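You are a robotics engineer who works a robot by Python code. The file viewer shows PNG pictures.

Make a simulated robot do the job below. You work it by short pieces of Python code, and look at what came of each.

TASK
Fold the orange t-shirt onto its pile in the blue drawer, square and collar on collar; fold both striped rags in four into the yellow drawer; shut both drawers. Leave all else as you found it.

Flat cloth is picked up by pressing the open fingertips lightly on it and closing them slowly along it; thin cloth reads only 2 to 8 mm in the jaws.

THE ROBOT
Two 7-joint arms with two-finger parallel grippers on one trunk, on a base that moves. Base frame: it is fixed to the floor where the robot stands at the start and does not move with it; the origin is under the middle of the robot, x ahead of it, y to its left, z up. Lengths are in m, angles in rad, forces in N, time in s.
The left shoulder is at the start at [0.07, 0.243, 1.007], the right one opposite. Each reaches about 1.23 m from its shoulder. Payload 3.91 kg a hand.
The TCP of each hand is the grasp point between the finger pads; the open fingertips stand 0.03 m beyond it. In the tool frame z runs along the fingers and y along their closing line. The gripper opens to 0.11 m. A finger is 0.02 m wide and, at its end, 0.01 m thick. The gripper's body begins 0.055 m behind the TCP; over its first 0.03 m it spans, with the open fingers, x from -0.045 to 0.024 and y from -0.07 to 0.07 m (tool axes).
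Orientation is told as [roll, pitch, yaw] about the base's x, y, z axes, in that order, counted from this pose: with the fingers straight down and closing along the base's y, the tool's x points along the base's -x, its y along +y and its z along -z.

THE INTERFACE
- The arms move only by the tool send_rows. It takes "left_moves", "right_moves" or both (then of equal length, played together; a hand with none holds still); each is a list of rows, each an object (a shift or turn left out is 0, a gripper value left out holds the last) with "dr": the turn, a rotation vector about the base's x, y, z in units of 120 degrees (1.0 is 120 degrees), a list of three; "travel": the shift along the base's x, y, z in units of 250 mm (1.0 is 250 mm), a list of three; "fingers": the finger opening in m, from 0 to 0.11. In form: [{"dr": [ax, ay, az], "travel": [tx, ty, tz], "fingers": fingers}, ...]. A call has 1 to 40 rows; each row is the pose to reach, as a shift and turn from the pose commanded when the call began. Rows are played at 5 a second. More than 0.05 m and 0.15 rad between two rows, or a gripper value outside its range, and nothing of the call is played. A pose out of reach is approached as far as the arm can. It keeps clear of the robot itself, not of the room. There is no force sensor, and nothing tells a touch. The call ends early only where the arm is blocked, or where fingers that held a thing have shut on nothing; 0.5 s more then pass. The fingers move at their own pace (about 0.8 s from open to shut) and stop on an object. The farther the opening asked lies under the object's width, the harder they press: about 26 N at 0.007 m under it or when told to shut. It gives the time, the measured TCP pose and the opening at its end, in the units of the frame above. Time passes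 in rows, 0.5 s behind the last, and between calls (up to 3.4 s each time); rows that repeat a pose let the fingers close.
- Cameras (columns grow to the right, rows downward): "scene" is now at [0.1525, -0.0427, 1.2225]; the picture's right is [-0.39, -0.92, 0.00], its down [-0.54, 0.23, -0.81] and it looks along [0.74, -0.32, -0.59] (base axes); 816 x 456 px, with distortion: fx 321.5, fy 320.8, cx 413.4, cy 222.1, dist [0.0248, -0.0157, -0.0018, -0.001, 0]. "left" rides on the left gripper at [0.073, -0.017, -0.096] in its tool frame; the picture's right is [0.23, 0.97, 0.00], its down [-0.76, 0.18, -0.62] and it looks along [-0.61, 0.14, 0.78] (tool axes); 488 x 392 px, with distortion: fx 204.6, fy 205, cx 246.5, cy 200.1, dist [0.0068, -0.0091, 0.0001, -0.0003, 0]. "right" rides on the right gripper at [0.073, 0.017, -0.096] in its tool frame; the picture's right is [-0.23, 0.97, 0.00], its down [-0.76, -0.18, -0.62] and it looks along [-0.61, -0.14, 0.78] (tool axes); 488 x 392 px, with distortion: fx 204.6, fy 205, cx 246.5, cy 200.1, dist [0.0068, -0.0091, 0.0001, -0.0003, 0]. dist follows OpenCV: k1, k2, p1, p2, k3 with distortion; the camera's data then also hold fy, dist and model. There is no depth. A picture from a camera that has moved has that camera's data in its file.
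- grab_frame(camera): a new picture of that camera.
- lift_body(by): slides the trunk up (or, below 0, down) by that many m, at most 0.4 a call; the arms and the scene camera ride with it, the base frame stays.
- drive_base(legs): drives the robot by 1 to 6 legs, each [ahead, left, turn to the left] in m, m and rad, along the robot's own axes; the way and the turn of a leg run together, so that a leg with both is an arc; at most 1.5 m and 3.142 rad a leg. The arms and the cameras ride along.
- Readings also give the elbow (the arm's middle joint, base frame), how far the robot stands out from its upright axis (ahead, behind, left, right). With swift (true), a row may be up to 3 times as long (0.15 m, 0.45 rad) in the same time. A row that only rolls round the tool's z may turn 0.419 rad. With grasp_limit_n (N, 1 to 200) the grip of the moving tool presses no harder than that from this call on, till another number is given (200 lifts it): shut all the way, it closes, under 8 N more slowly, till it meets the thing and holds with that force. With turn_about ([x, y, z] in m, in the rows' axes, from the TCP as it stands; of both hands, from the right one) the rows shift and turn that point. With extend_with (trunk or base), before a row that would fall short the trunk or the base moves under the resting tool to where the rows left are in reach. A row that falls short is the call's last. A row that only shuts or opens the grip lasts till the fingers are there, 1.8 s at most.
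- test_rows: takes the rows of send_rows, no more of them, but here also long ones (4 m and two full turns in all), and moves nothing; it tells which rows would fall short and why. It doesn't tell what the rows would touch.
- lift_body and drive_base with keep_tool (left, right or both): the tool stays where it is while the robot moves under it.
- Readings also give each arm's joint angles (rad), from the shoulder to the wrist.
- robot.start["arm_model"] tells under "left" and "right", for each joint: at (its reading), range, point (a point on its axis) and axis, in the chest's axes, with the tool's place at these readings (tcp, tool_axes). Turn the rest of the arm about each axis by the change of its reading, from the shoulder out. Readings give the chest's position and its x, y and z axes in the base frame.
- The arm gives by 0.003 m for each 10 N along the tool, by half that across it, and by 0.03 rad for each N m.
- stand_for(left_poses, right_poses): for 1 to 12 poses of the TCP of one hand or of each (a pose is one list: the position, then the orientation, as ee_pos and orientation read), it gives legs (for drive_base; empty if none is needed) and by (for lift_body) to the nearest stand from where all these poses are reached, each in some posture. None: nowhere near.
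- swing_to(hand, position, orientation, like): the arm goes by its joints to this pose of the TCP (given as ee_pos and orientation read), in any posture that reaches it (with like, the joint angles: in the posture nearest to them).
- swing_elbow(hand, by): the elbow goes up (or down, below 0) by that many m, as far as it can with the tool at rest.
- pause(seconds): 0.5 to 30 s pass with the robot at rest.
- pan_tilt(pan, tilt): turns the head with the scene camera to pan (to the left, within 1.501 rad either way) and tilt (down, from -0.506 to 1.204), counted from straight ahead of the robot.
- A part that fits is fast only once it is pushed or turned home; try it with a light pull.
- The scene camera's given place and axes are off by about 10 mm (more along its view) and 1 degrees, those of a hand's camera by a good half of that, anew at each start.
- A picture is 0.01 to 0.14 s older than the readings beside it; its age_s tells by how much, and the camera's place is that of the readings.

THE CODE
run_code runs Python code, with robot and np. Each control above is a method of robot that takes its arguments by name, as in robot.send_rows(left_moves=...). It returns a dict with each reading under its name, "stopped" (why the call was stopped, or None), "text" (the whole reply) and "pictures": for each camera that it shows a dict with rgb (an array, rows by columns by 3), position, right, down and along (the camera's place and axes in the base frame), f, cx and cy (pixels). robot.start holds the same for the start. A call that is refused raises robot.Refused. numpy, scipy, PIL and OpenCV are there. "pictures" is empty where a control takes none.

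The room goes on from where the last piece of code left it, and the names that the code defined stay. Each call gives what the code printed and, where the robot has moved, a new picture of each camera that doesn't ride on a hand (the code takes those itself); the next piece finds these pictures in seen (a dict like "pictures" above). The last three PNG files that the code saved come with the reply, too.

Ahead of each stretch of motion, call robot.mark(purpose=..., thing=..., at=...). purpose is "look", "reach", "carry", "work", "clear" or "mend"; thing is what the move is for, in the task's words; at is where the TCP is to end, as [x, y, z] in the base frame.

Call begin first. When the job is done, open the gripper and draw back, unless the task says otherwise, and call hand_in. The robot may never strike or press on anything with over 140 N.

Request:
begin()

```text
The code runs in /workdir/runs/start0.
time: 0.0
left_ee_pos: [0.8414, 0.0563, 0.8912]
left_orientation: [0.002, 0.002, 0.0]
left_finger_gap: 0.1102
left_joint angles: [1.595, 0.51, -1.452, 1.571, 1.587, -1.696, 1.065]
left_elbow: [0.56, 0.474, 1.023]
right_ee_pos: [0.57, -0.4718, 0.9125]
right_orientation: [0.0, 0.002, -0.002]
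right_finger_gap: 0.1102
right_joint angles: [1.798, 1.445, -1.593, 2.175, -1.436, 1.717, -2.4]
right_elbow: [0.172, -0.774, 1.03]
trunk travel left (down, up): [-0.452, 0.488]
robot x, y, heading: [0.001, 0.0008, 0.003]
stands out: [0.9, 0.27, 0.56, 0.86]
chest position: [0.0088, -0.0029, 1.006]
chest axes: [[1.0, 0.0002, -0.0087], [-0.0002, 1.0, 0.0029], [0.0087, -0.0029, 1.0]]
head pan, tilt: [-0.403, 0.623]
at 0 s; pictures: scene
```

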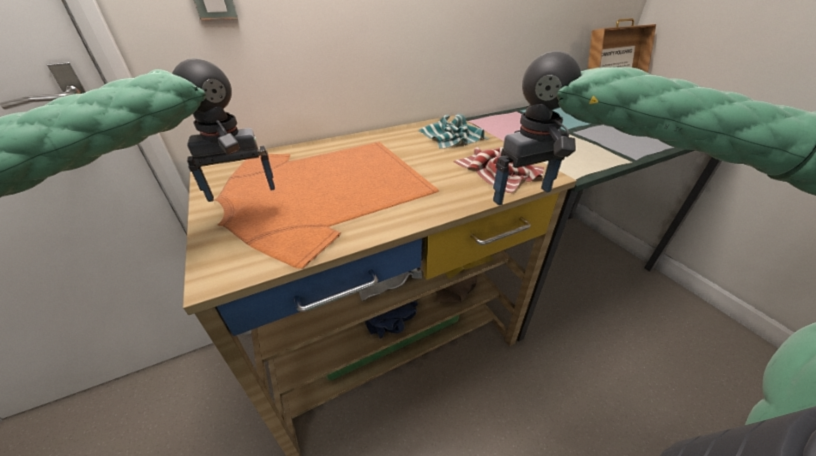

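```python
import cv2, json
from PIL import Image
print({k:(v if k not in('pictures','arm_model') else '...') for k,v in robot.start.items()})
print(robot.start['arm_model'])
P={}
for c in ['scene','left','right']:
    r=robot.grab_frame(camera=c)
    p=r['pictures'][c]; P[c]=p
    print(c,{k:v for k,v in p.items() if k!='rgb'})
    im=Image.fromarray(p['rgb']); s=2
    im.resize((im.width*s,im.height*s),Image.LANCZOS).save(f'{c}.png')
```

```text
{'stopped': None, 'text': 'time: 0.0\nleft_ee_pos: [0.8414, 0.0563, 0.8912]\nleft_orientation: [0.002, 0.002, 0.0]\nleft_finger_gap: 0.1102\nleft_joint angles: [1.595, 0.51, -1.452, 1.571, 1.587, -1.696, 1.065]\nleft_elbow: [0.56, 0.474, 1.023]\nright_ee_pos: [0.57, -0.4718, 0.9125]\nright_orientation: [0.0, 0.002, -0.002]\nright_finger_gap: 0.1102\nright_joint angles: [1.798, 1.445, -1.593, 2.175, -1.436, 1.717, -2.4]\nright_elbow: [0.172, -0.774, 1.03]\ntrunk travel left (down, up): [-0.452, 0.488]\nrobot x, y, heading: [0.001, 0.0008, 0.003]\nstands out: [0.9, 0.27, 0.56, 0.86]\nchest position: [0.0088, -0.0029, 1.006]\nchest axes: [[1.0, 0.0002, -0.0087], [-0.0002, 1.0, 0.0029], [0.0087, -0.0029, 1.0]]\nhead pan, tilt: [-0.403, 0.623]', 'time': 0.0, 'left_ee_pos': [0.8414, 0.0563, 0.8912], 'left_orientation': [0.002, 0.002, 0.0], 'left_finger_gap': 0.1102, 'left_joint angles': [1.595, 0.51, -1.452, 1.571, 1.587, -1.696, 1.065], 'left_elbow': [0.56, 0.474, 1.023], 'right_ee_pos': [0.57, -0.4718, 0.9125], 'right_orientation': [0.0, 0.002, -0.002], 'right_finger_gap': 0.1102, 'right_joint angles': [1.798, 1.445, -1.593, 2.175, -1.436, 1.717, -2.4], 'right_elbow': [0.172, -0.774, 1.03], 'trunk travel left (down, up)': [-0.452, 0.488], 'robot x, y, heading': [0.001, 0.0008, 0.003], 'stands out': [0.9, 0.27, 0.56, 0.86], 'chest position':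 [0.0088, -0.0029, 1.006], 'chest axes': [[1.0, 0.0002, -0.0087], [-0.0002, 1.0, 0.0029], [0.0087, -0.0029, 1.0]], 'head pan, tilt': [-0.403, 0.623], 'pictures': '...', 'arm_model': '...'}
{'left': {'at': [1.59488, 0.50911, -1.45142, 1.57149, 1.58616, -1.69663, 1.0643], 'range': [[-1.15192, 2.96706], [-0.40143, 2.56563], [-2.56563, 2.56563], [0.03491, 2.51327], [-2.86234, 2.86234], [-2.00713, 2.00713], [-3.00197, 3.00197]], 'point': [[0.0612, 0.1588, 0.0008], [0.0612, 0.2454, 0.0006], [0.2028, 0.3245, 0.005], [0.551, 0.4768, 0.0204], [0.66, 0.3564, 0.0434], [0.8226, 0.0621, 0.09], [0.8235, 0.0619, 0.035]], 'axis': [[0.0, -1.0, 0.0029], [-0.0328, 0.0029, 0.9995], [-0.8727, -0.4874, -0.0272], [0.0906, -0.1068, -0.9901], [-0.4791, 0.8669, -0.1373], [-0.8743, -0.4851, -0.0122], [-0.0165, 0.0045, 0.9999]], 'slides': [False, False, False, False, False, False, False], 'tcp': [0.8257, 0.0613, -0.1], 'tool_axes': [[-0.9999, 0.0, -0.0165], [0.0001, 1.0, -0.0045], [0.0165, -0.0045, -0.9999]]}, 'right': {'at': [1.79786, 1.44461, -1.59296, 2.17538, -1.43693, 1.71793, -2.40053], 'range': [[-1.15192, 2.96706], [-0.40143, 2.56563], [-2.56563, 2.56563], [0.03491, 2.51327], [-2.86234, 2.86234], [-2.00713, 2.00713], [-3.00197, 3.00197]], 'point': [[0.0612, -0.153, 0.0017], [0.0612, -0.2396, 0.002], [0.0811, -0.4005, 0.0072], [0.1633, -0.7714, 0.0272], [0.3039, -0.6923, 0.0572], [0.5511, -0.4656, 0.1096], [0.5519, -0.4659, 0.0546]], 'axis': [[0.0, -1.0, 0.0029], [0.2336, -0.0028, -0.9723], [0.1223, -0.992, 0.0322], [-0.2121, 0.0056, 0.9772], [0.7282, 0.6678, 0.1542], [-0.6742, 0.7384, -0.0141], [0.0152, -0.0052, -0.9999]], 'slides': [False, False, False, False, False, False, False], 'tcp': [0.5539, -0.4666, -0.0804], 'tool_axes': [[-0.9999, 0.0011, -0.0152], [0.0012, 1.0, -0.0052], [0.0152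, -0.0052, -0.9999]]}}
scene {'position': array([ 0.1525, -0.0427,  1.2225]), 'right': array([-3.922e-01, -9.199e-01,  8.000e-04]), 'down': array([-0.5441,  0.2313, -0.8065]), 'along': array([ 0.7417, -0.3167, -0.5912]), 'f': 321.5, 'cx': 413.4, 'cy': 222.1, 'fy': 320.8, 'dist': array([ 0.0248, -0.0157, -0.0018, -0.001 ,  0.    ]), 'model': 'radial', 'age_s': 0.015}
left {'position': array([0.7683, 0.0391, 0.9876]), 'right': array([-0.225 ,  0.9744,  0.0018]), 'down': array([0.7633, 0.1751, 0.6219]), 'along': array([ 0.6056,  0.1413, -0.783 ]), 'f': 204.6, 'cx': 246.5, 'cy': 200.1, 'fy': 205.0, 'dist': array([ 0.0068, -0.0091,  0.0001, -0.0003,  0.    ]), 'model': 'radial', 'age_s': 0.021}
right {'position': array([ 0.4976, -0.4547,  1.0087]), 'right': array([ 0.2307,  0.973 , -0.    ]), 'down': array([ 0.7632, -0.1808,  0.6204]), 'along': array([ 0.6036, -0.1431, -0.7843]), 'f': 204.6, 'cx': 246.5, 'cy': 200.1, 'fy': 205.0, 'dist': array([ 0.0068, -0.0091,  0.0001, -0.0003,  0.    ]), 'model': 'radial', 'age_s': 0.037}
at 0 s; pictures: scene.png, left.png, right.png
```

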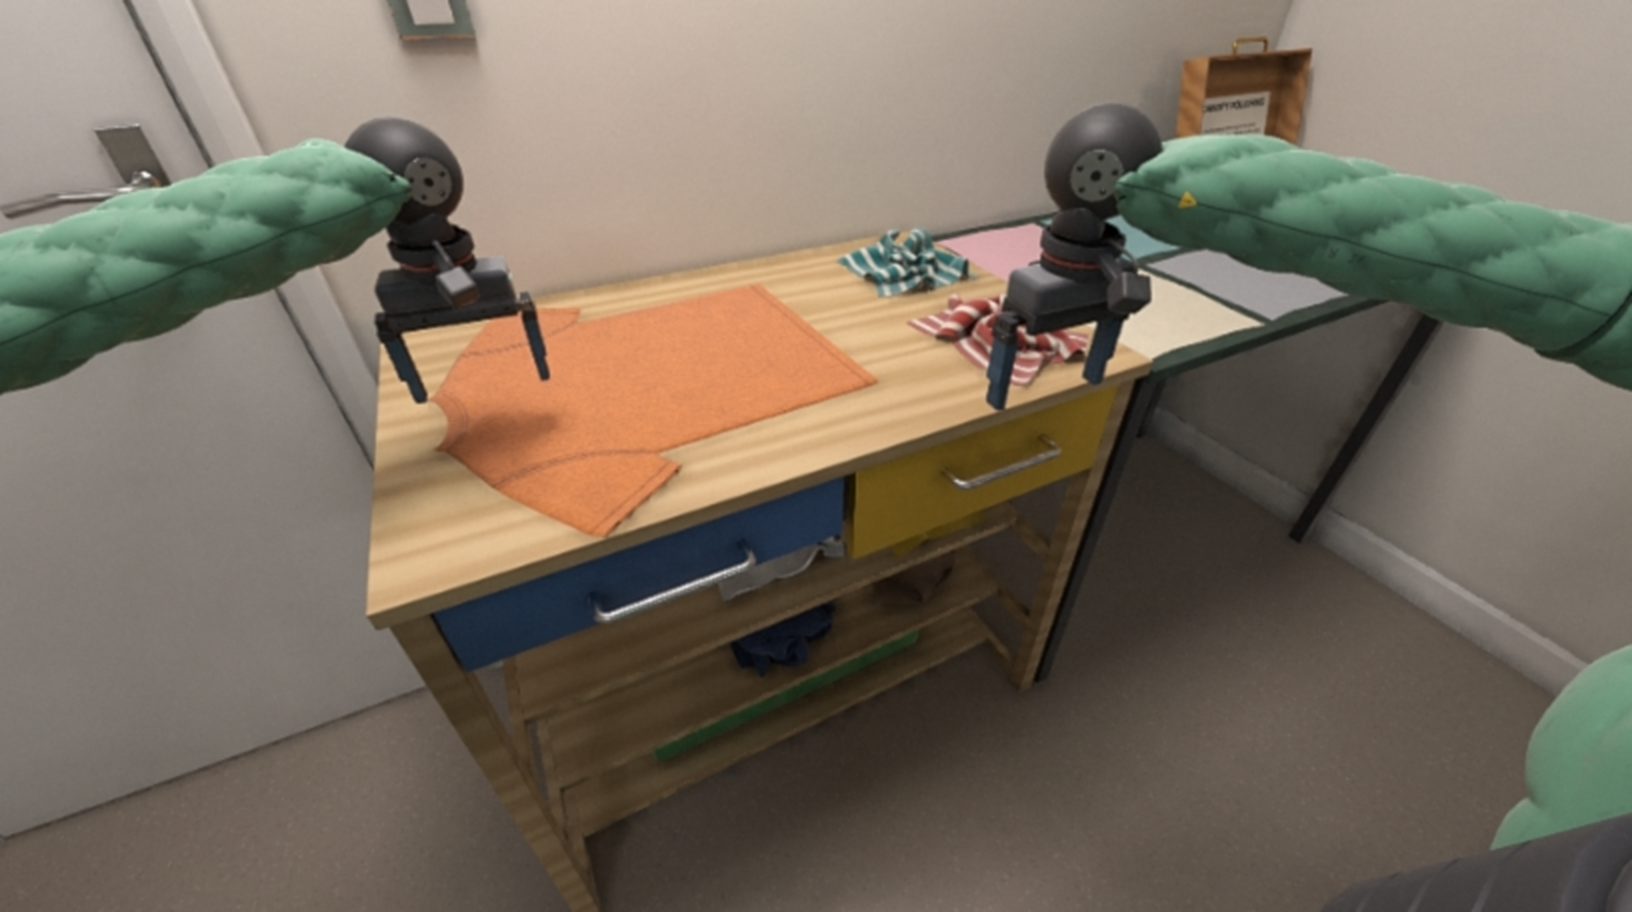

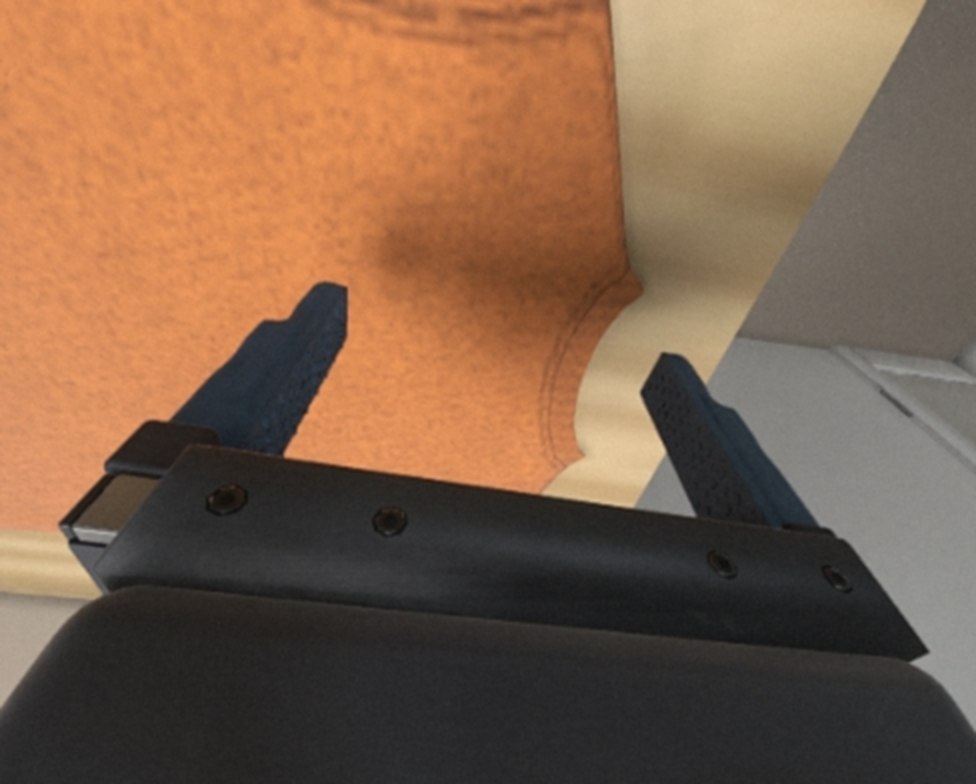

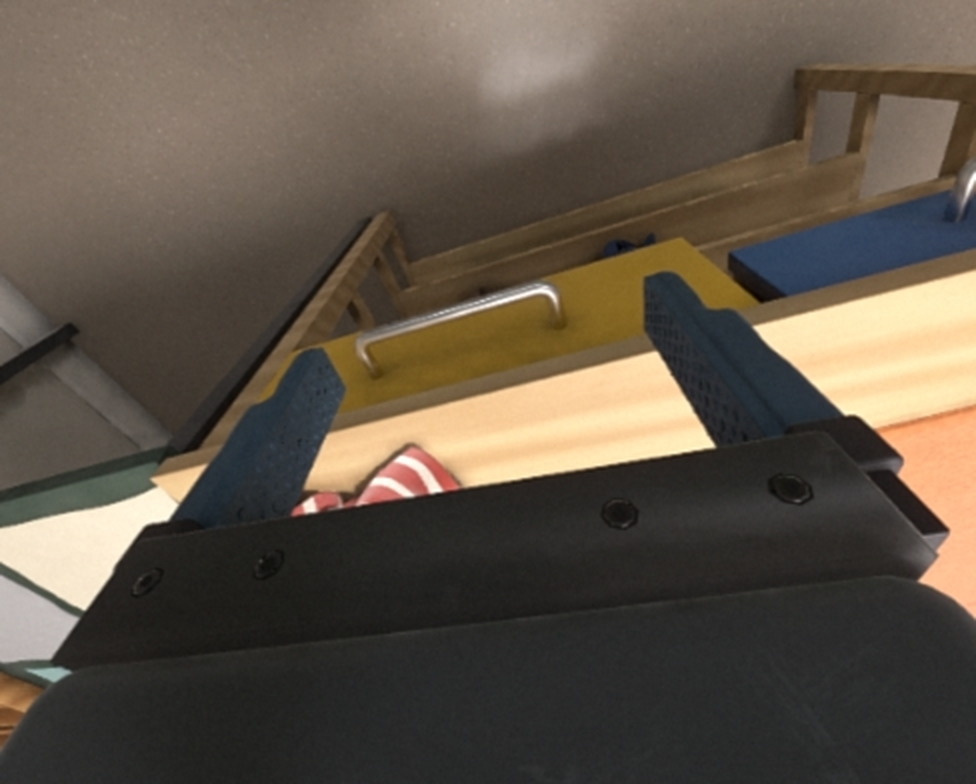

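```python
from scipy.spatial.transform import Rotation as Rot
def Kd(p): return np.array([[p['f'],0,p['cx']],[0,p.get('fy',p['f']),p['cy']],[0,0,1.]]),np.array(p['dist'],float)
def Rm(p): return np.stack([p['right'],p['down'],p['along']],1)
def ray(p,u,v):
    K,d=Kd(p); n=cv2.undistortPoints(np.array([[[u,v]]],float),K,d)[0,0]
    w=Rm(p)@np.array([n[0],n[1],1]); return np.array(p['position']),w/np.linalg.norm(w)
def onz(p,u,v,z):
    o,w=ray(p,u,v); return o+w*(z-o[2])/w[2]
def onx(p,u,v,x):
    o,w=ray(p,u,v); return o+w*(x-o[0])/w[0]
def proj(p,X):
    X=np.atleast_2d(np.array(X,float)); c=(X-p['position'])@Rm(p); K,d=Kd(p)
    return cv2.projectPoints(c.reshape(-1,1,3),np.zeros(3),np.zeros(3),K,d)[0].reshape(-1,2)
def tri(*obs):
    A=np.zeros((3,3));b=np.zeros(3);R=[]
    for p,u,v in obs:
        o,w=ray(p,u,v);M=np.eye(3)-np.outer(w,w);A+=M;b+=M@o;R.append((o,M))
    X=np.linalg.solve(A,b); return X.round(4),[round(float(np.linalg.norm(M@(X-o))),4) for o,M in R]
def h(u,v,s=2): return ((u+.5)/s-.5,(v+.5)/s-.5)
S,L,R=P['scene'],P['left'],P['right']
print('collar near',tri((S,*h(439,449)),(L,*h(641,290))))
print('collar far',tri((S,*h(435,402)),(L,*h(583,456))))
print('table corner R',tri((S,*h(1152,360)),(R,*h(151,477))))
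print('red corner',tri((S,*h(1022,385)),(R,*h(412,446))))
print('yellow lower left',tri((S,*h(855,558)),(R,*h(683,238))))
print('yel handle foot L',tri((S,*h(949,473)),(R,*h(558,322))))
print('yel handle foot R',tri((S,*h(1046,442)),(R,*h(375,372))))
print('blue handle foot R',tri((S,*h(742,549)),(R,*h(957,213))))
print('foot R',tri((S,*h(1020,689)),(R,*h(388,212))))
def crop(p,box,s,name):
    im=Image.fromarray(p['rgb']).crop(box); im.resize((im.width*s,im.height*s),Image.BICUBIC).save(name)
crop(S,(170,120,460,350),5,'a.png'); crop(S,(400,90,620,290),6,'b.png'); crop(S,(570,0,690,90),8,'c.png')
```

```text
collar near (array([0.8284, 0.1221, 0.8077]), [0.0011, 0.0011])
collar far (array([0.9359, 0.1329, 0.808 ]), [0.0029, 0.0029])
table corner R (array([ 0.6188, -0.6633,  0.8589]), [0.0077, 0.0077])
red corner (array([ 0.71  , -0.5641,  0.7848]), [0.0099, 0.0099])
yellow lower left (array([ 0.661 , -0.3052,  0.617 ]), [0.0089, 0.0089])
yel handle foot L (array([ 0.6684, -0.4361,  0.7106]), [0.0079, 0.0079])
yel handle foot R (array([ 0.6823, -0.6012,  0.7051]), [0.0085, 0.0085])
blue handle foot R (array([ 0.6464, -0.1551,  0.7095]), [0.0051, 0.0051])
foot R (array([ 0.6852, -0.7178,  0.0486]), [0.0209, 0.0209])
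at 0 s; pictures: a.png, b.png, c.png
```

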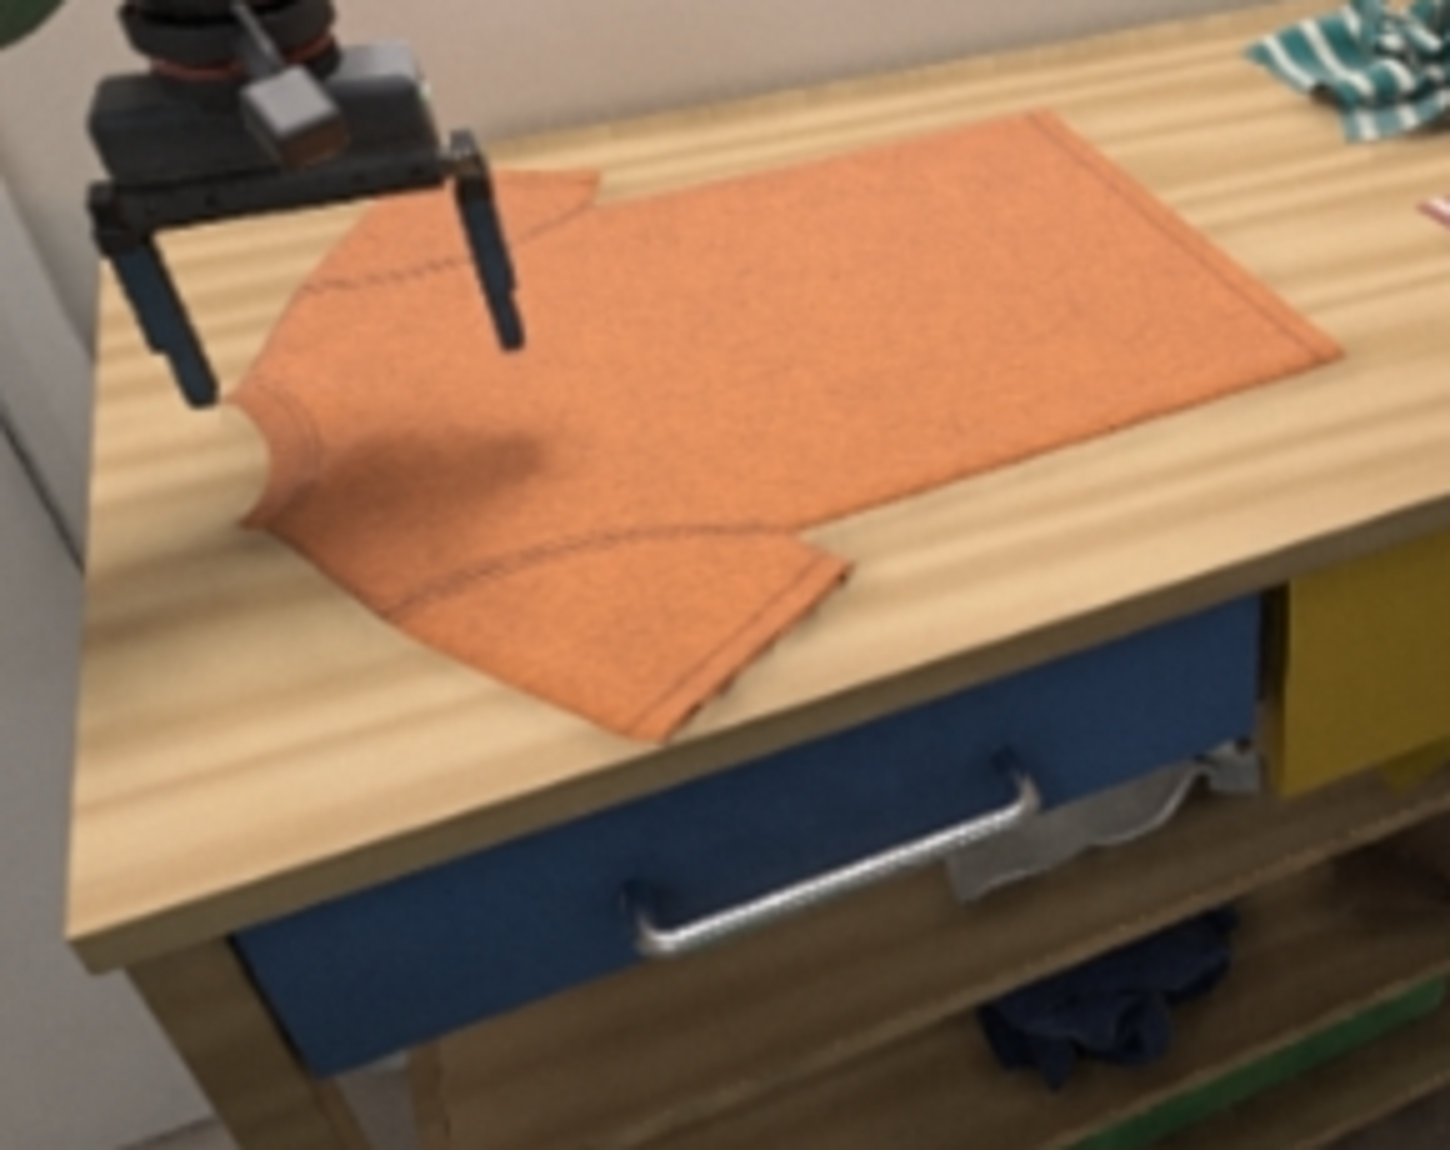

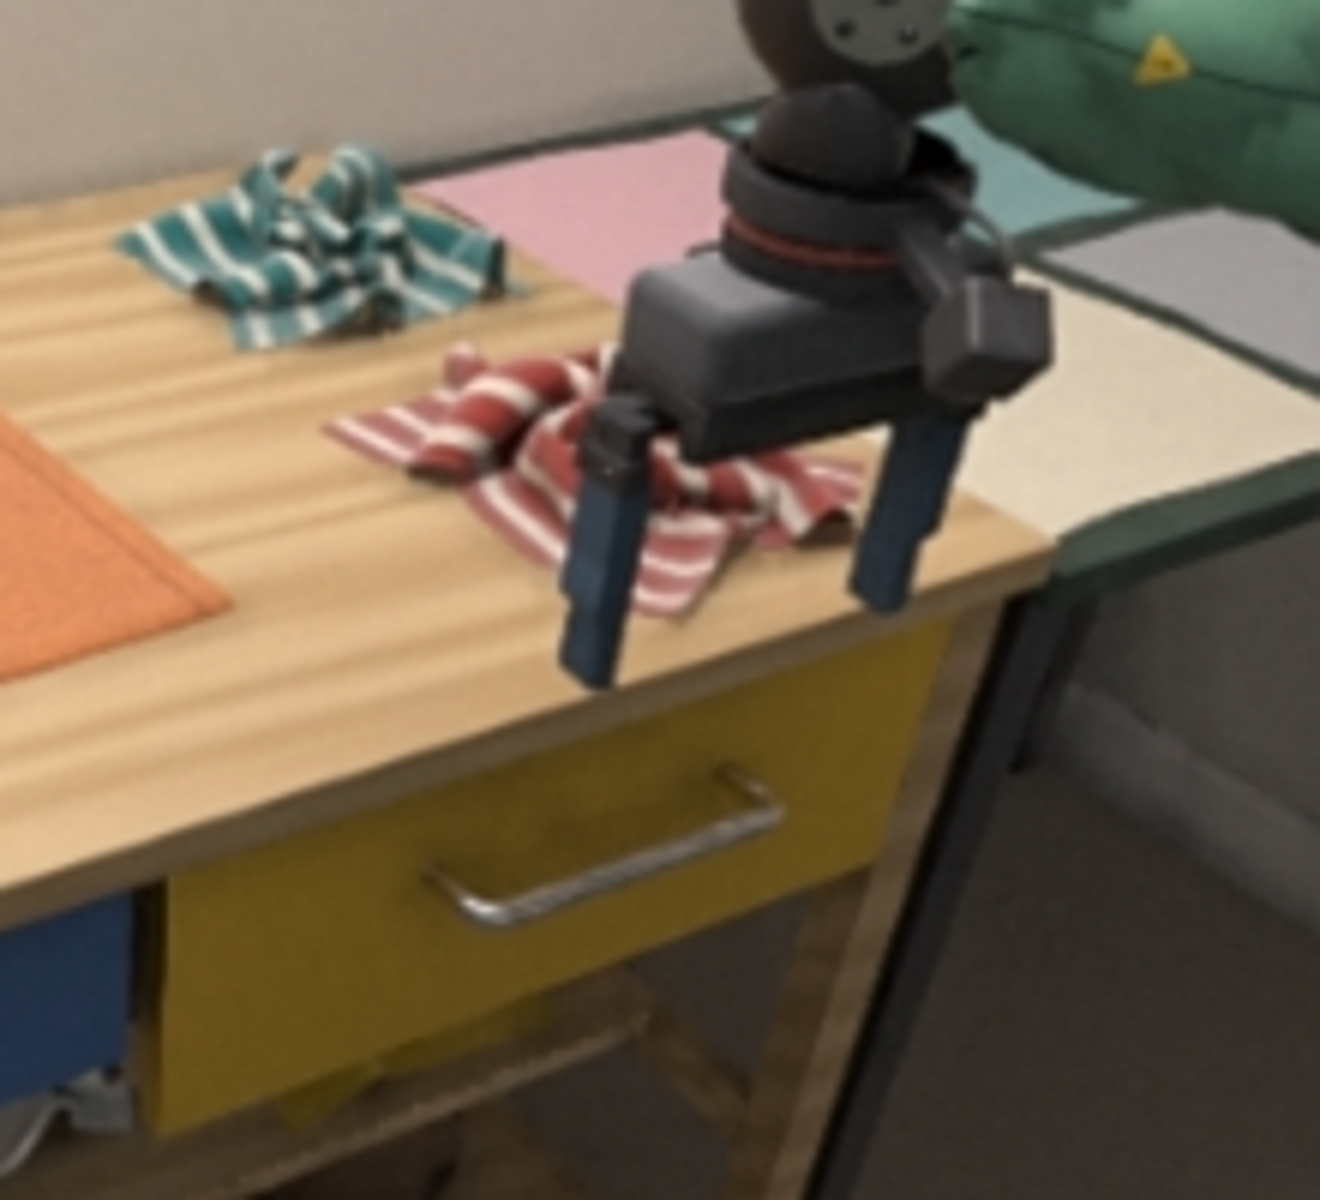

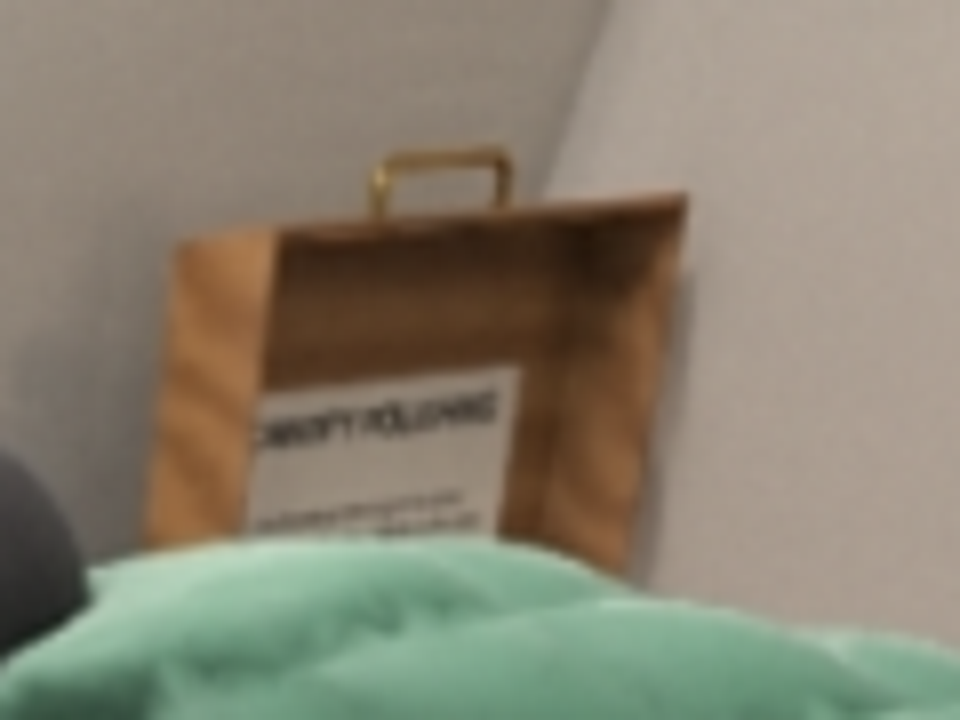

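```python
R0=np.diag([-1.,1,-1])
def Rtool(o): return Rot.from_euler('xyz',o).as_matrix()@R0
st=robot.start
def tips(st,hand):
    Rt=Rtool(st[hand+'_orientation']);p=np.array(st[hand+'_ee_pos']);g=st[hand+'_finger_gap']/2
    return np.array([p+Rt@np.array([x,s*(g+y),0.03]) for s in(1,-1) for x,y in [(0.01,0),(0.01,0.01),(-0.01,0.01),(-0.01,0)]])
def over(p,pts,box,s,name,col=(255,0,0)):
    im=np.array(Image.fromarray(p['rgb']).crop(box).resize(((box[2]-box[0])*s,(box[3]-box[1])*s),Image.BICUBIC))
    for u,v in proj(p,pts): cv2.circle(im,(int((u+.5-box[0])*s),int((v+.5-box[1])*s)),3,col,-1)
    if name: Image.fromarray(im).save(name)
    return im
a=over(S,tips(st,'left'),(190,160,290,215),12,None); b=over(S,tips(st,'right'),(475,160,575,215),12,None)
Image.fromarray(np.vstack([a,b])).save('a.png')
a=over(L,tips(st,'left'),(130,110,380,240),5,None); b=over(R,tips(st,'right'),(120,110,370,240),5,None)
Image.fromarray(np.vstack([a,b])).save('b.png')
def top(p,z,xr=(0.5,1.3),yr=(-0.95,0.35),res=0.001,name=None,grid=0.05,pts=None):
    xs=np.arange(xr[1],xr[0],-res);ys=np.arange(yr[1],yr[0],-res)
    Y,X=np.meshgrid(ys,xs);W=np.stack([X,Y,np.full_like(X,z)],-1).reshape(-1,3)
    c=(W-p['position'])@Rm(p);K,d=Kd(p)
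    x=c[:,0]/c[:,2];y=c[:,1]/c[:,2];r2=x*x+y*y;k=1+d[0]*r2+d[1]*r2*r2
    u=K[0,0]*(x*k+2*d[2]*x*y+d[3]*(r2+2*x*x))+K[0,2];v=K[1,1]*(y*k+d[2]*(r2+2*y*y)+2*d[3]*x*y)+K[1,2]
    bad=(c[:,2]<0.01)|(r2>3.2);u[bad]=-9;v[bad]=-9
    im=cv2.remap(np.ascontiguousarray(p['rgb']),u.reshape(X.shape).astype('f4'),v.reshape(X.shape).astype('f4'),cv2.INTER_CUBIC)
    if grid:
        o=im.copy()
        for gx in np.arange(np.ceil(xr[0]/grid)*grid,xr[1],grid):
            r=int(round((xr[1]-gx)/res));cv2.line(o,(0,r),(im.shape[1],r),(0,0,255),1)
        for gy in np.arange(np.ceil(yr[0]/grid)*grid,yr[1],grid):
            r=int(round((yr[1]-gy)/res));cv2.line(o,(r,0),(r,im.shape[0]),(0,0,255),1)
        im=cv2.addWeighted(im,.75,o,.25,0)
        for gx in np.arange(np.ceil(xr[0]/grid)*grid,xr[1],grid):
            r=int(round((xr[1]-gx)/res));cv2.putText(im,f'{gx:.2f}',(0,r),0,.4,(255,255,255),1)
        for gy in np.arange(np.ceil(yr[0]/grid)*grid,yr[1],grid):
            r=int(round((yr[1]-gy)/res));cv2.putText(im,f'{gy:.2f}',(r-16,12),0,.4,(255,255,255),1)
    if pts is not None:
        for q in pts: cv2.circle(im,(int((yr[1]-q[1])/res),int((xr[1]-q[0])/res)),3,(0,255,0),-1)
    if name: Image.fromarray(im).save(name)
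    return im
top(S,0.805,name='c.png');
```

```text
at 0 s; pictures: a.png, b.png, c.png
```

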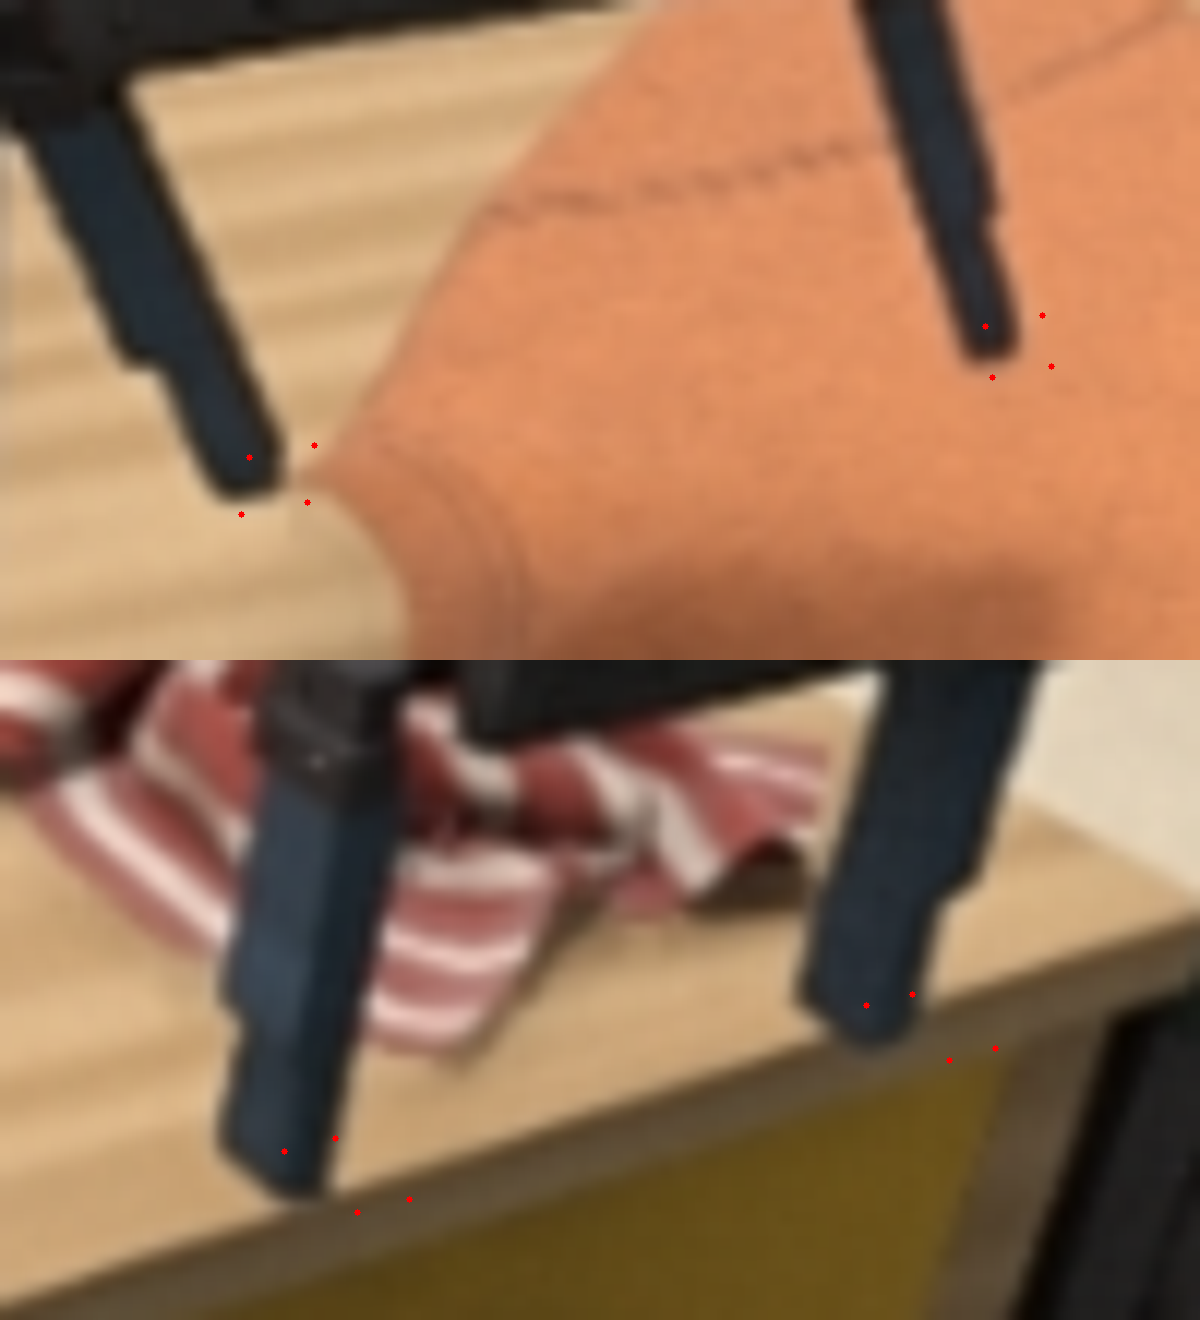

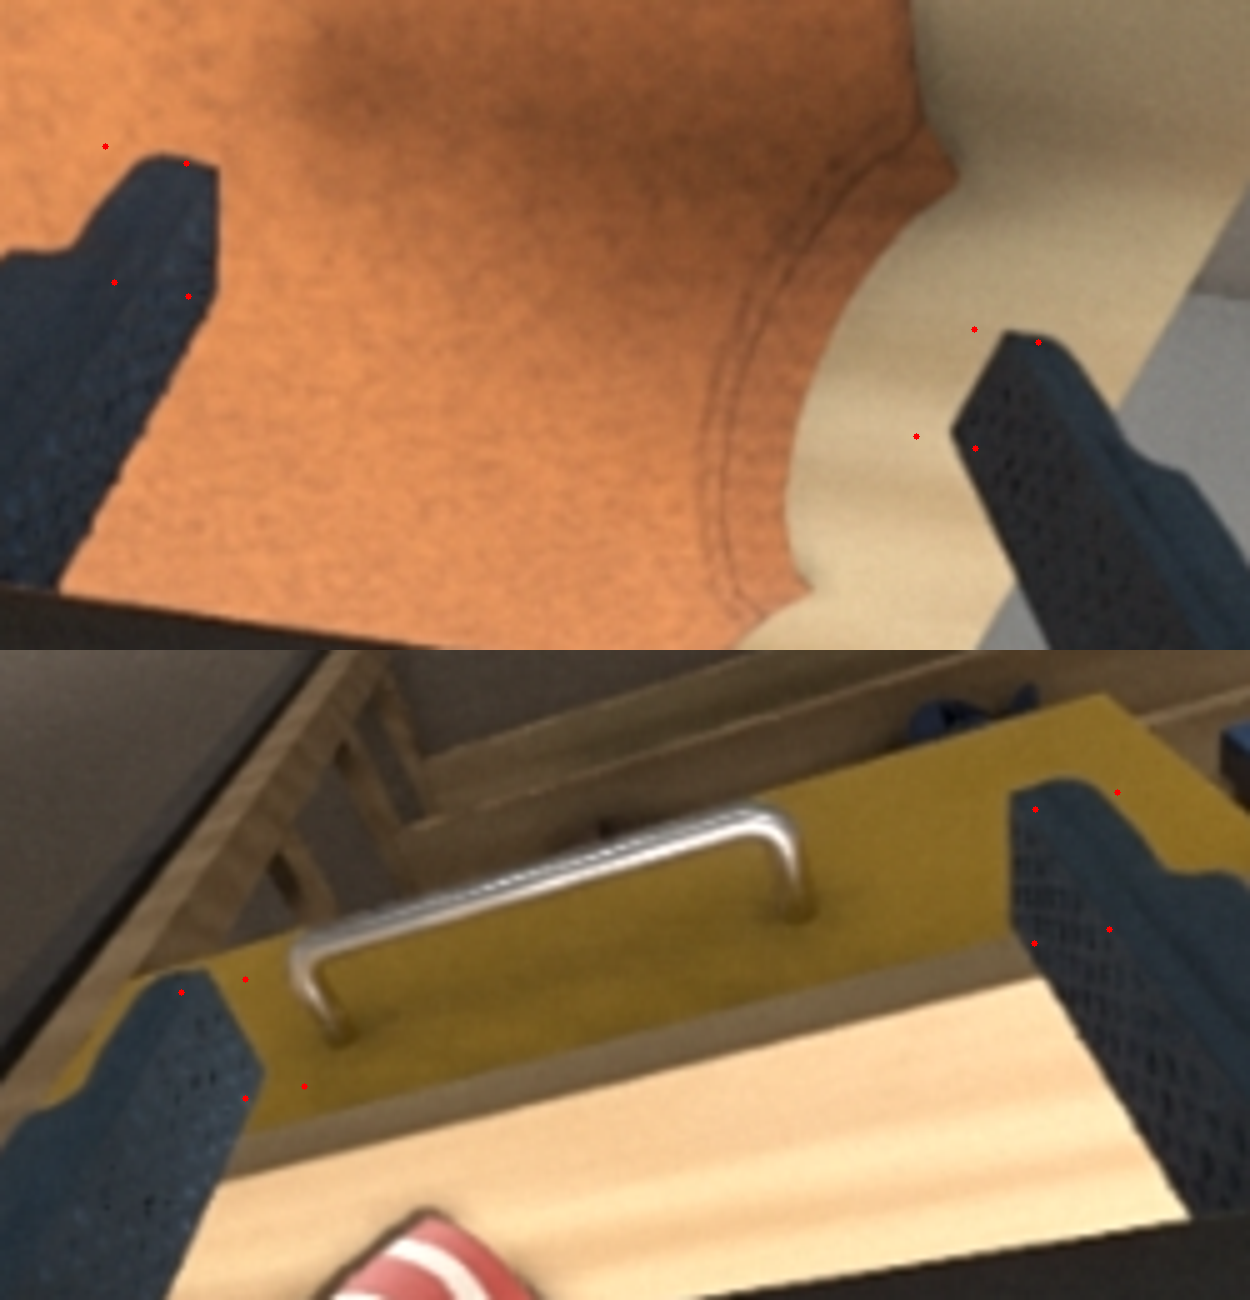

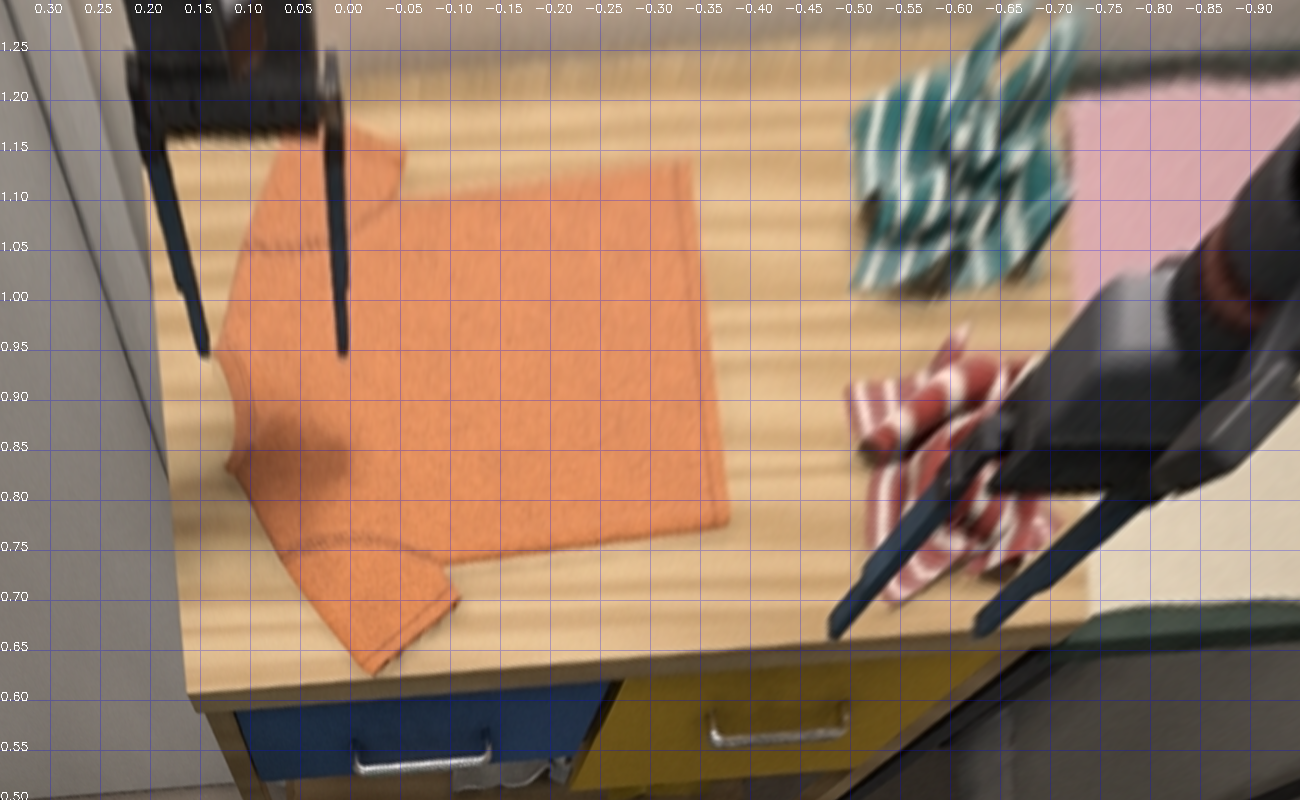

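```python
from scipy.optimize import least_squares
CAL={'scene':np.zeros(6),'left':np.zeros(6),'right':np.zeros(6)}
def cor(p,c,cal=None):
    k=(cal or CAL)[c];R_=Rm(p); U,_,Vt=np.linalg.svd(R_);R_=U@Vt
    q=dict(p);R2=R_@Rot.from_rotvec(k[:3]).as_matrix()
    q['position']=np.array(p['position'])+R_@k[3:];q['right'],q['down'],q['along']=R2.T;return q
def bx(u,v,o,s): return ((u+.5)/s-.5+o[0],(v+.5)/s-.5+o[1])
tl,tr=tips(st,'left'),tips(st,'right')
# idx: 0 +y near inner,1 +y near outer,2 +y far outer,3 +y far inner,4 -y near inner,5 near outer,6 far outer,7 far inner
KN=[]  # (cam,pic,X,uv,sigma)
for i,uv in [(4,(219,168)),(7,(218,295)),(0,(1006,331)),(3,(951,429))]: KN.append(('left',L,tl[i],bx(*uv,(130,110),5),.7))
for i,uv in [(4,(207,972-650)),(7,(264,1074-650)),(0,(1010,793-650)),(3,(1011,921-650))]: KN.append(('right',R,tr[i],bx(*uv,(120,110),5),.7))
for i,uv in [(1,(217,499)),(0,(283,490)),(4,(962,364)),(5,(1020,355))]: KN.append(('scene',S,tl[i],bx(*uv,(190,160),12),.7))
for i,uv in [(2,(218,1148-660)),(1,(283,1203-660)),(0,(332,1193-660)),(7,(796,1003-660)),(4,(872,1054-660)),(5,(919,1042-660))]: KN.append(('scene',S,tr[i],bx(*uv,(475,160),12),.7))
A5=lambda u,v:bx(u,v,(170,120),5); B6=lambda u,v:bx(u,v,(400,90),6)
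MT={ # name: (on table?, obs)
'collarN':(1,[('scene',S,A5(243,526)),('left',L,bx(959,180,(130,110),5))]),
'collarF':(1,[('scene',S,A5(222,401)),('left',L,bx(813,590,(130,110),5))]),
'tabR':(1,[('scene',S,B6(1060,545)),('right',R,h(151,477))]),
'red':(1,[('scene',S,B6(682,614)),('right',R,bx(428,1211-650,(120,110),5))]),
'yLL':(0,[('scene',S,B6(160,1138)),('right',R,bx(1104,693-650,(120,110),5))]),
'yFL':(0,[('scene',S,B6(434,873)),('right',R,bx(797,912-650,(120,110),5))]),
'yFR':(0,[('scene',S,B6(730,772)),('right',R,bx(342,1035-650,(120,110),5))]),
'bFR':(0,[('scene',S,A5(1003,762)),('right',R,h(957,213))]),
}
# lines on table top edges: front edge, left edge, right edge
LN=[('front','scene',S,A5(66,938)),('front','scene',S,A5(700,742)),('front','scene',S,A5(1400,508)),('front','scene',S,B6(1060,545)),
('front','right',R,bx(230,1183-650,(120,110),5)),('front','right',R,bx(1040,978-650,(120,110),5)),('front','right',R,h(970,277)),
('left','scene',S,A5(66,938)),('left','scene',S,A5(101,270)),('left','left',L,h(924,3)),('left','left',L,h(738,334)),('left','left',L,h(637,503)),
('right','scene',S,B6(1060,545)),('right','scene',S,B6(420,190))]
def solve(verbose=True):
    names=list(MT)
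    x0=np.concatenate([CAL['scene'],CAL['left'],CAL['right'],[0.805,0.08,0.62,0.11,-0.68]]+[tri(*[(cor(p,c),*uv) for c,p,uv in MT[n][1]])[0] for n in names])
    def f(x):
        cal={'scene':x[:6],'left':x[6:12],'right':x[12:18]};zt,th,d0,d1,d2=x[18:23];r=[]
        r+=list(x[:3]/.012)+list(x[3:6]/np.array([.007,.007,.012]))
        for o in(6,12): r+=list(x[o:o+3]/.008)+list(x[o+3:o+6]/np.array([.004,.004,.007]))
        for c,p,X,uv,s in KN: r+=list((proj(cor(p,c,cal),X)[0]-uv)/s)
        for i,n in enumerate(names):
            X=x[23+3*i:26+3*i]
            if MT[n][0]: r.append((X[2]-zt-.002)/.002)
            for c,p,uv in MT[n][1]: r+=list((proj(cor(p,c,cal),X)[0]-uv)/.8)
        a=np.array([np.cos(th),np.sin(th),0]);b=np.array([-np.sin(th),np.cos(th),0])
        for e,c,p,uv in LN:
            X=onz(cor(p,c,cal),*uv,zt); r.append({'front':X@a-d0,'left':X@b-d1,'right':X@b-d2}[e]/.002)
        return np.array(r)
    s=least_squares(f,x0,loss='soft_l1');x=s.x
    CAL.update({'scene':x[:6],'left':x[6:12],'right':x[12:18]})
    if verbose:
        print({k:v.round(4) for k,v in CAL.items()});print('zt,th,front,left,right',x[18:23].round(4),'sd',np.sqrt(np.diag(np.linalg.inv(s.jac.T@s.jac)))[18:23].round(4),'cost',s.cost)
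        for i,n in enumerate(names): print(n,x[23+3*i:26+3*i].round(4))
        print(f(x).round(1))
    return x
x=solve()
top(cor(S,'scene'),x[18],name='c.png');
```

```text
{'scene': array([-0.022 ,  0.0058, -0.0004,  0.0046, -0.0125, -0.0107]), 'left': array([ 0.0006, -0.0051,  0.0031, -0.0038, -0.0001,  0.0005]), 'right': array([-0.0045,  0.0095,  0.0043,  0.0028,  0.0009,  0.0028])}
zt,th,front,left,right [ 0.7974  0.0686  0.6221  0.1251 -0.8014] sd [0.0026 0.0035 0.0028 0.0034 0.006 ] cost 17.273371354372326
collarN [0.8333 0.1238 0.7993]
collarF [0.9463 0.1364 0.7993]
tabR [ 0.673  -0.7551  0.7994]
red [ 0.686  -0.5541  0.8005]
yLL [ 0.6576 -0.3053  0.6155]
yFL [ 0.6654 -0.4347  0.7152]
yFR [ 0.6735 -0.5929  0.718 ]
bFR [ 0.6438 -0.1585  0.7155]
[-1.8  0.5 -0.   0.7 -1.8 -0.9  0.1 -0.6  0.4 -0.9 -0.   0.1 -0.6  1.2
  0.5  0.7  0.2  0.4  0.1 -0.9  0.2  0.9  0.5 -0.9 -1.2  2.1 -0.5 -1.6
  1.3  0.9  0.  -0.7 -0.2  2.   0.2  0.4  0.1 -0.   0.  -0.2  0.  -0.4
 -0.2 -0.2  0.5  0.6  0.8  0.2 -0.5 -0.5 -0.1  0.  -0.2 -0.  -0.  -0.8
 -0.2 -0.3 -0.2 -0.  -0.4 -0.2 -0.2 -0.1  0.   0.5 -0.3  0.3 -0.1  0.6
 -1.   1.5 -0.5  0.2  0.1  0.1  0.1  0.1  0.5  0.5  0.2  0.3 -0.1 -0.
 -0.  -0.   0.2  0.4  0.1  0.2  0.1 -1.9  0.2 -0.4  0.2 -0.1  1.6 -0.
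  0.5 -0.5  0.2 -0.2  0.3 -0.3]
at 0 s; pictures: c.png
```

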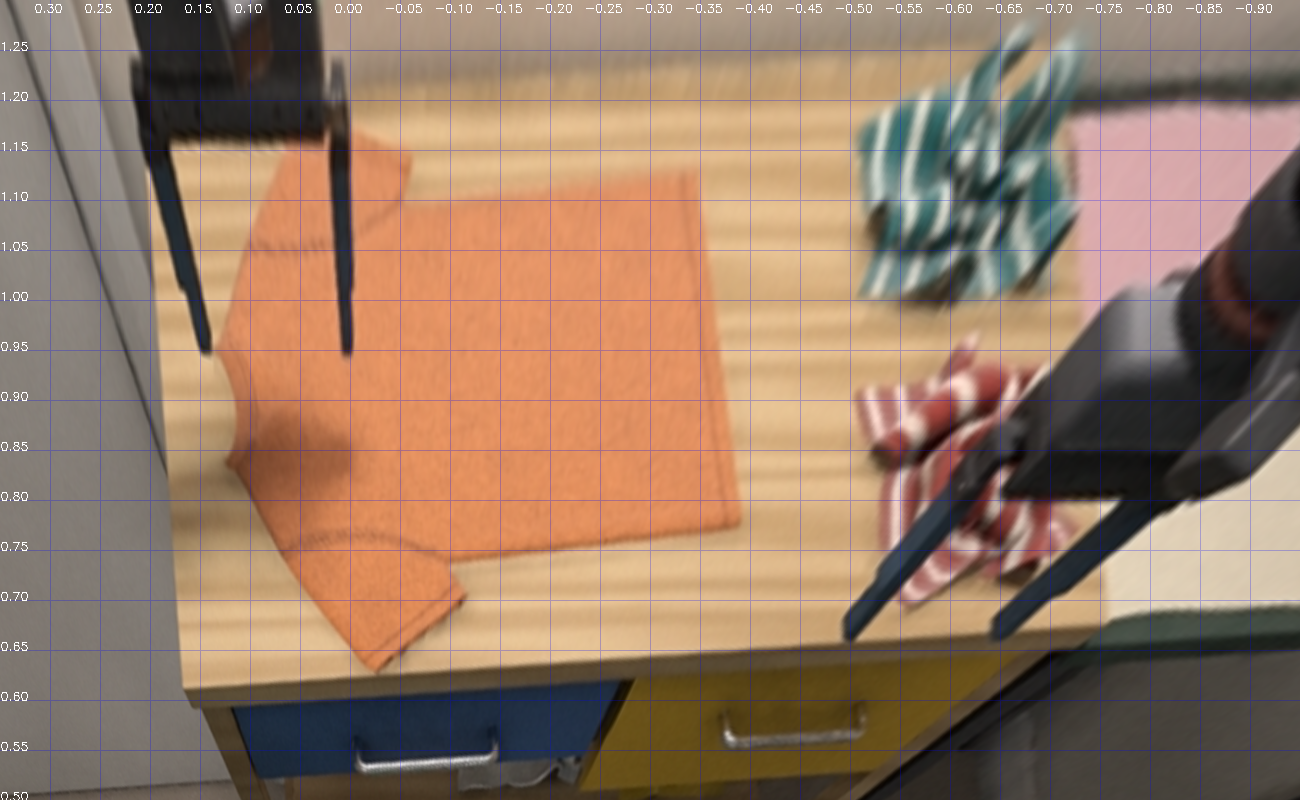

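```python
Sc,Lc,Rc=cor(S,'scene'),cor(L,'left'),cor(R,'right')
TH=0.0686; ea=np.array([np.cos(TH),np.sin(TH),0]);eb=np.array([-np.sin(TH),np.cos(TH),0]);ez=np.array([0,0,1.])
def T(X): X=np.array(X);return np.array([X@ea,X@eb,X[2]]).round(4)
def W(a,b,z): return a*ea+b*eb+z*ez
def ona(p,u,v,a):
    o,w=ray(p,u,v);return o+w*(a-o@ea)/(w@ea)
for n,uv in [('bFL',(632,893)),('bFR',(1003,762)),('bar L',(668,940)),('bar M',(850,872)),('bar R',(1020,803))]: print(n,T(onz(Sc,*A5(*uv),0.7155)))
print('ybarL',T(tri((Sc,*B6(497,912)),(Rc,*bx(765,822-650,(120,110),5)))[0]))
print('ybarR',T(tri((Sc,*B6(772,815)),(Rc,*bx(308,955-650,(120,110),5)))[0]))
for n in [[0.6576,-0.3053,0.6155],[0.6654,-0.4347,0.7152],[0.6735,-0.5929,0.718],[0.6438,-0.1585,0.7155]]: print(T(n))
for n,uv in [('blue TL',(236,937)),('blue BL',(318,1078)),('blue BR',(1255,730)),('blue TR',(1260,595)),('yel TL',(1290,580))]: print(n,T(ona(Sc,*A5(*uv),0.633)))
print('yel TR',T(ona(Sc,*B6(952,622),0.633)),'BR',T(ona(Sc,*B6(872,865),0.633)))
print('table under',T(ona(Sc,*A5(90,972),0.622)))
AM=st['arm_model']
def fk(hand,q,full=False):
    m=AM[hand];Rr=np.eye(3);t=np.zeros(3);pts=[]
    for i in range(7):
        p=np.array(m['point'][i]);a=np.array(m['axis'][i]);a=a/np.linalg.norm(a)
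        pts.append(Rr@p+t)
        Ri=Rot.from_rotvec(a*(q[i]-m['at'][i])).as_matrix()
        t=Rr@(p-Ri@p)+t;Rr=Rr@Ri
    X=Rr@np.array(m['tcp'])+t;Ax=Rr@np.array(m['tool_axes']).T
    return (X,Ax,np.array(pts)) if full else (X,Ax)
for hnd in('left','right'):
    X,Ax,pts=fk(hnd,st[hnd+'_joint angles'],True);C=np.array(st['chest axes']).T
    print(C@X+st['chest position'],np.linalg.norm(pts[3]-pts[1]),np.linalg.norm(pts[5]-pts[3]),np.linalg.norm(X-pts[5]))
```

```text
bFL [ 0.6326 -0.042   0.7155]
bFR [ 0.6325 -0.2022  0.7155]
bar L [ 0.6024 -0.0498  0.7155]
bar M [ 0.6029 -0.1236  0.7155]
bar R [ 0.6064 -0.1999  0.7155]
ybarL [ 0.5981 -0.4827  0.7212]
ybarR [ 0.6009 -0.6349  0.7156]
[ 0.6351 -0.3497  0.6155]
[ 0.634  -0.4793  0.7152]
[ 0.6313 -0.6377  0.718 ]
[ 0.6314 -0.2023  0.7155]
blue TL [0.633  0.0859 0.7626]
blue BL [0.633  0.0858 0.6751]
blue BR [ 0.633  -0.3304  0.6763]
blue TR [ 0.633  -0.3312  0.7628]
yel TL [ 0.633  -0.3467  0.7658]
yel TR [ 0.633  -0.7602  0.7614] BR [ 0.633  -0.7607  0.616 ]
table under [0.622  0.1247 0.7794]
[0.83388047 0.05954278 0.89878333] 0.5420719882929801 0.5005864656285381 0.190026971765157
[ 0.56214253 -0.46922456  0.91948217] 0.5420984136721197 0.5006917651180575 0.19002326173168185
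at 0 s; pictures: none, as the robot has not moved
```

```python
robot.mark(purpose='look',thing='orange t-shirt and blue drawer',at=[0.84,0.056,1.11])
r=robot.lift_body(by=0.22)
r=robot.pan_tilt(pan=-0.25,tilt=0.98)
print(r['text'])
def grab(c):
    p=robot.grab_frame(camera=c)['pictures'][c]; q=cor(p,c); q['raw']=p; q['cam']=c; return q
def save(p,name,s=2):
    im=Image.fromarray(p['rgb']); im.resize((im.width*s,im.height*s),Image.LANCZOS).save(name)
S1=grab('scene');L1=grab('left');R1=grab('right');st1=r
save(S1,'a.png');save(L1,'b.png');save(R1,'c.png')
```

```text
time: 4.4
left_ee_pos: [0.8414, 0.0561, 1.1108]
left_orientation: [0.002, 0.002, 0.0]
left_finger_gap: 0.1102
left_joint angles: [1.595, 0.511, -1.452, 1.576, 1.588, -1.698, 1.068]
left_elbow: [0.559, 0.475, 1.243]
right_ee_pos: [0.5705, -0.4722, 1.132]
right_orientation: [0.002, 0.004, -0.002]
right_finger_gap: 0.1102
right_joint angles: [1.794, 1.447, -1.588, 2.178, -1.436, 1.719, -2.4]
right_elbow: [0.171, -0.775, 1.249]
trunk travel left (down, up): [-0.672, 0.268]
robot x, y, heading: [0.001, 0.0008, 0.003]
stands out: [0.9, 0.27, 0.56, 0.86]
chest position: [0.0108, -0.0036, 1.2257]
chest axes: [[1.0, 0.0002, -0.0088], [-0.0002, 1.0, 0.0029], [0.0088, -0.0029, 1.0]]
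head pan, tilt: [-0.251, 0.981]
at 4 s; pictures: scene, a.png, b.png, c.png
```

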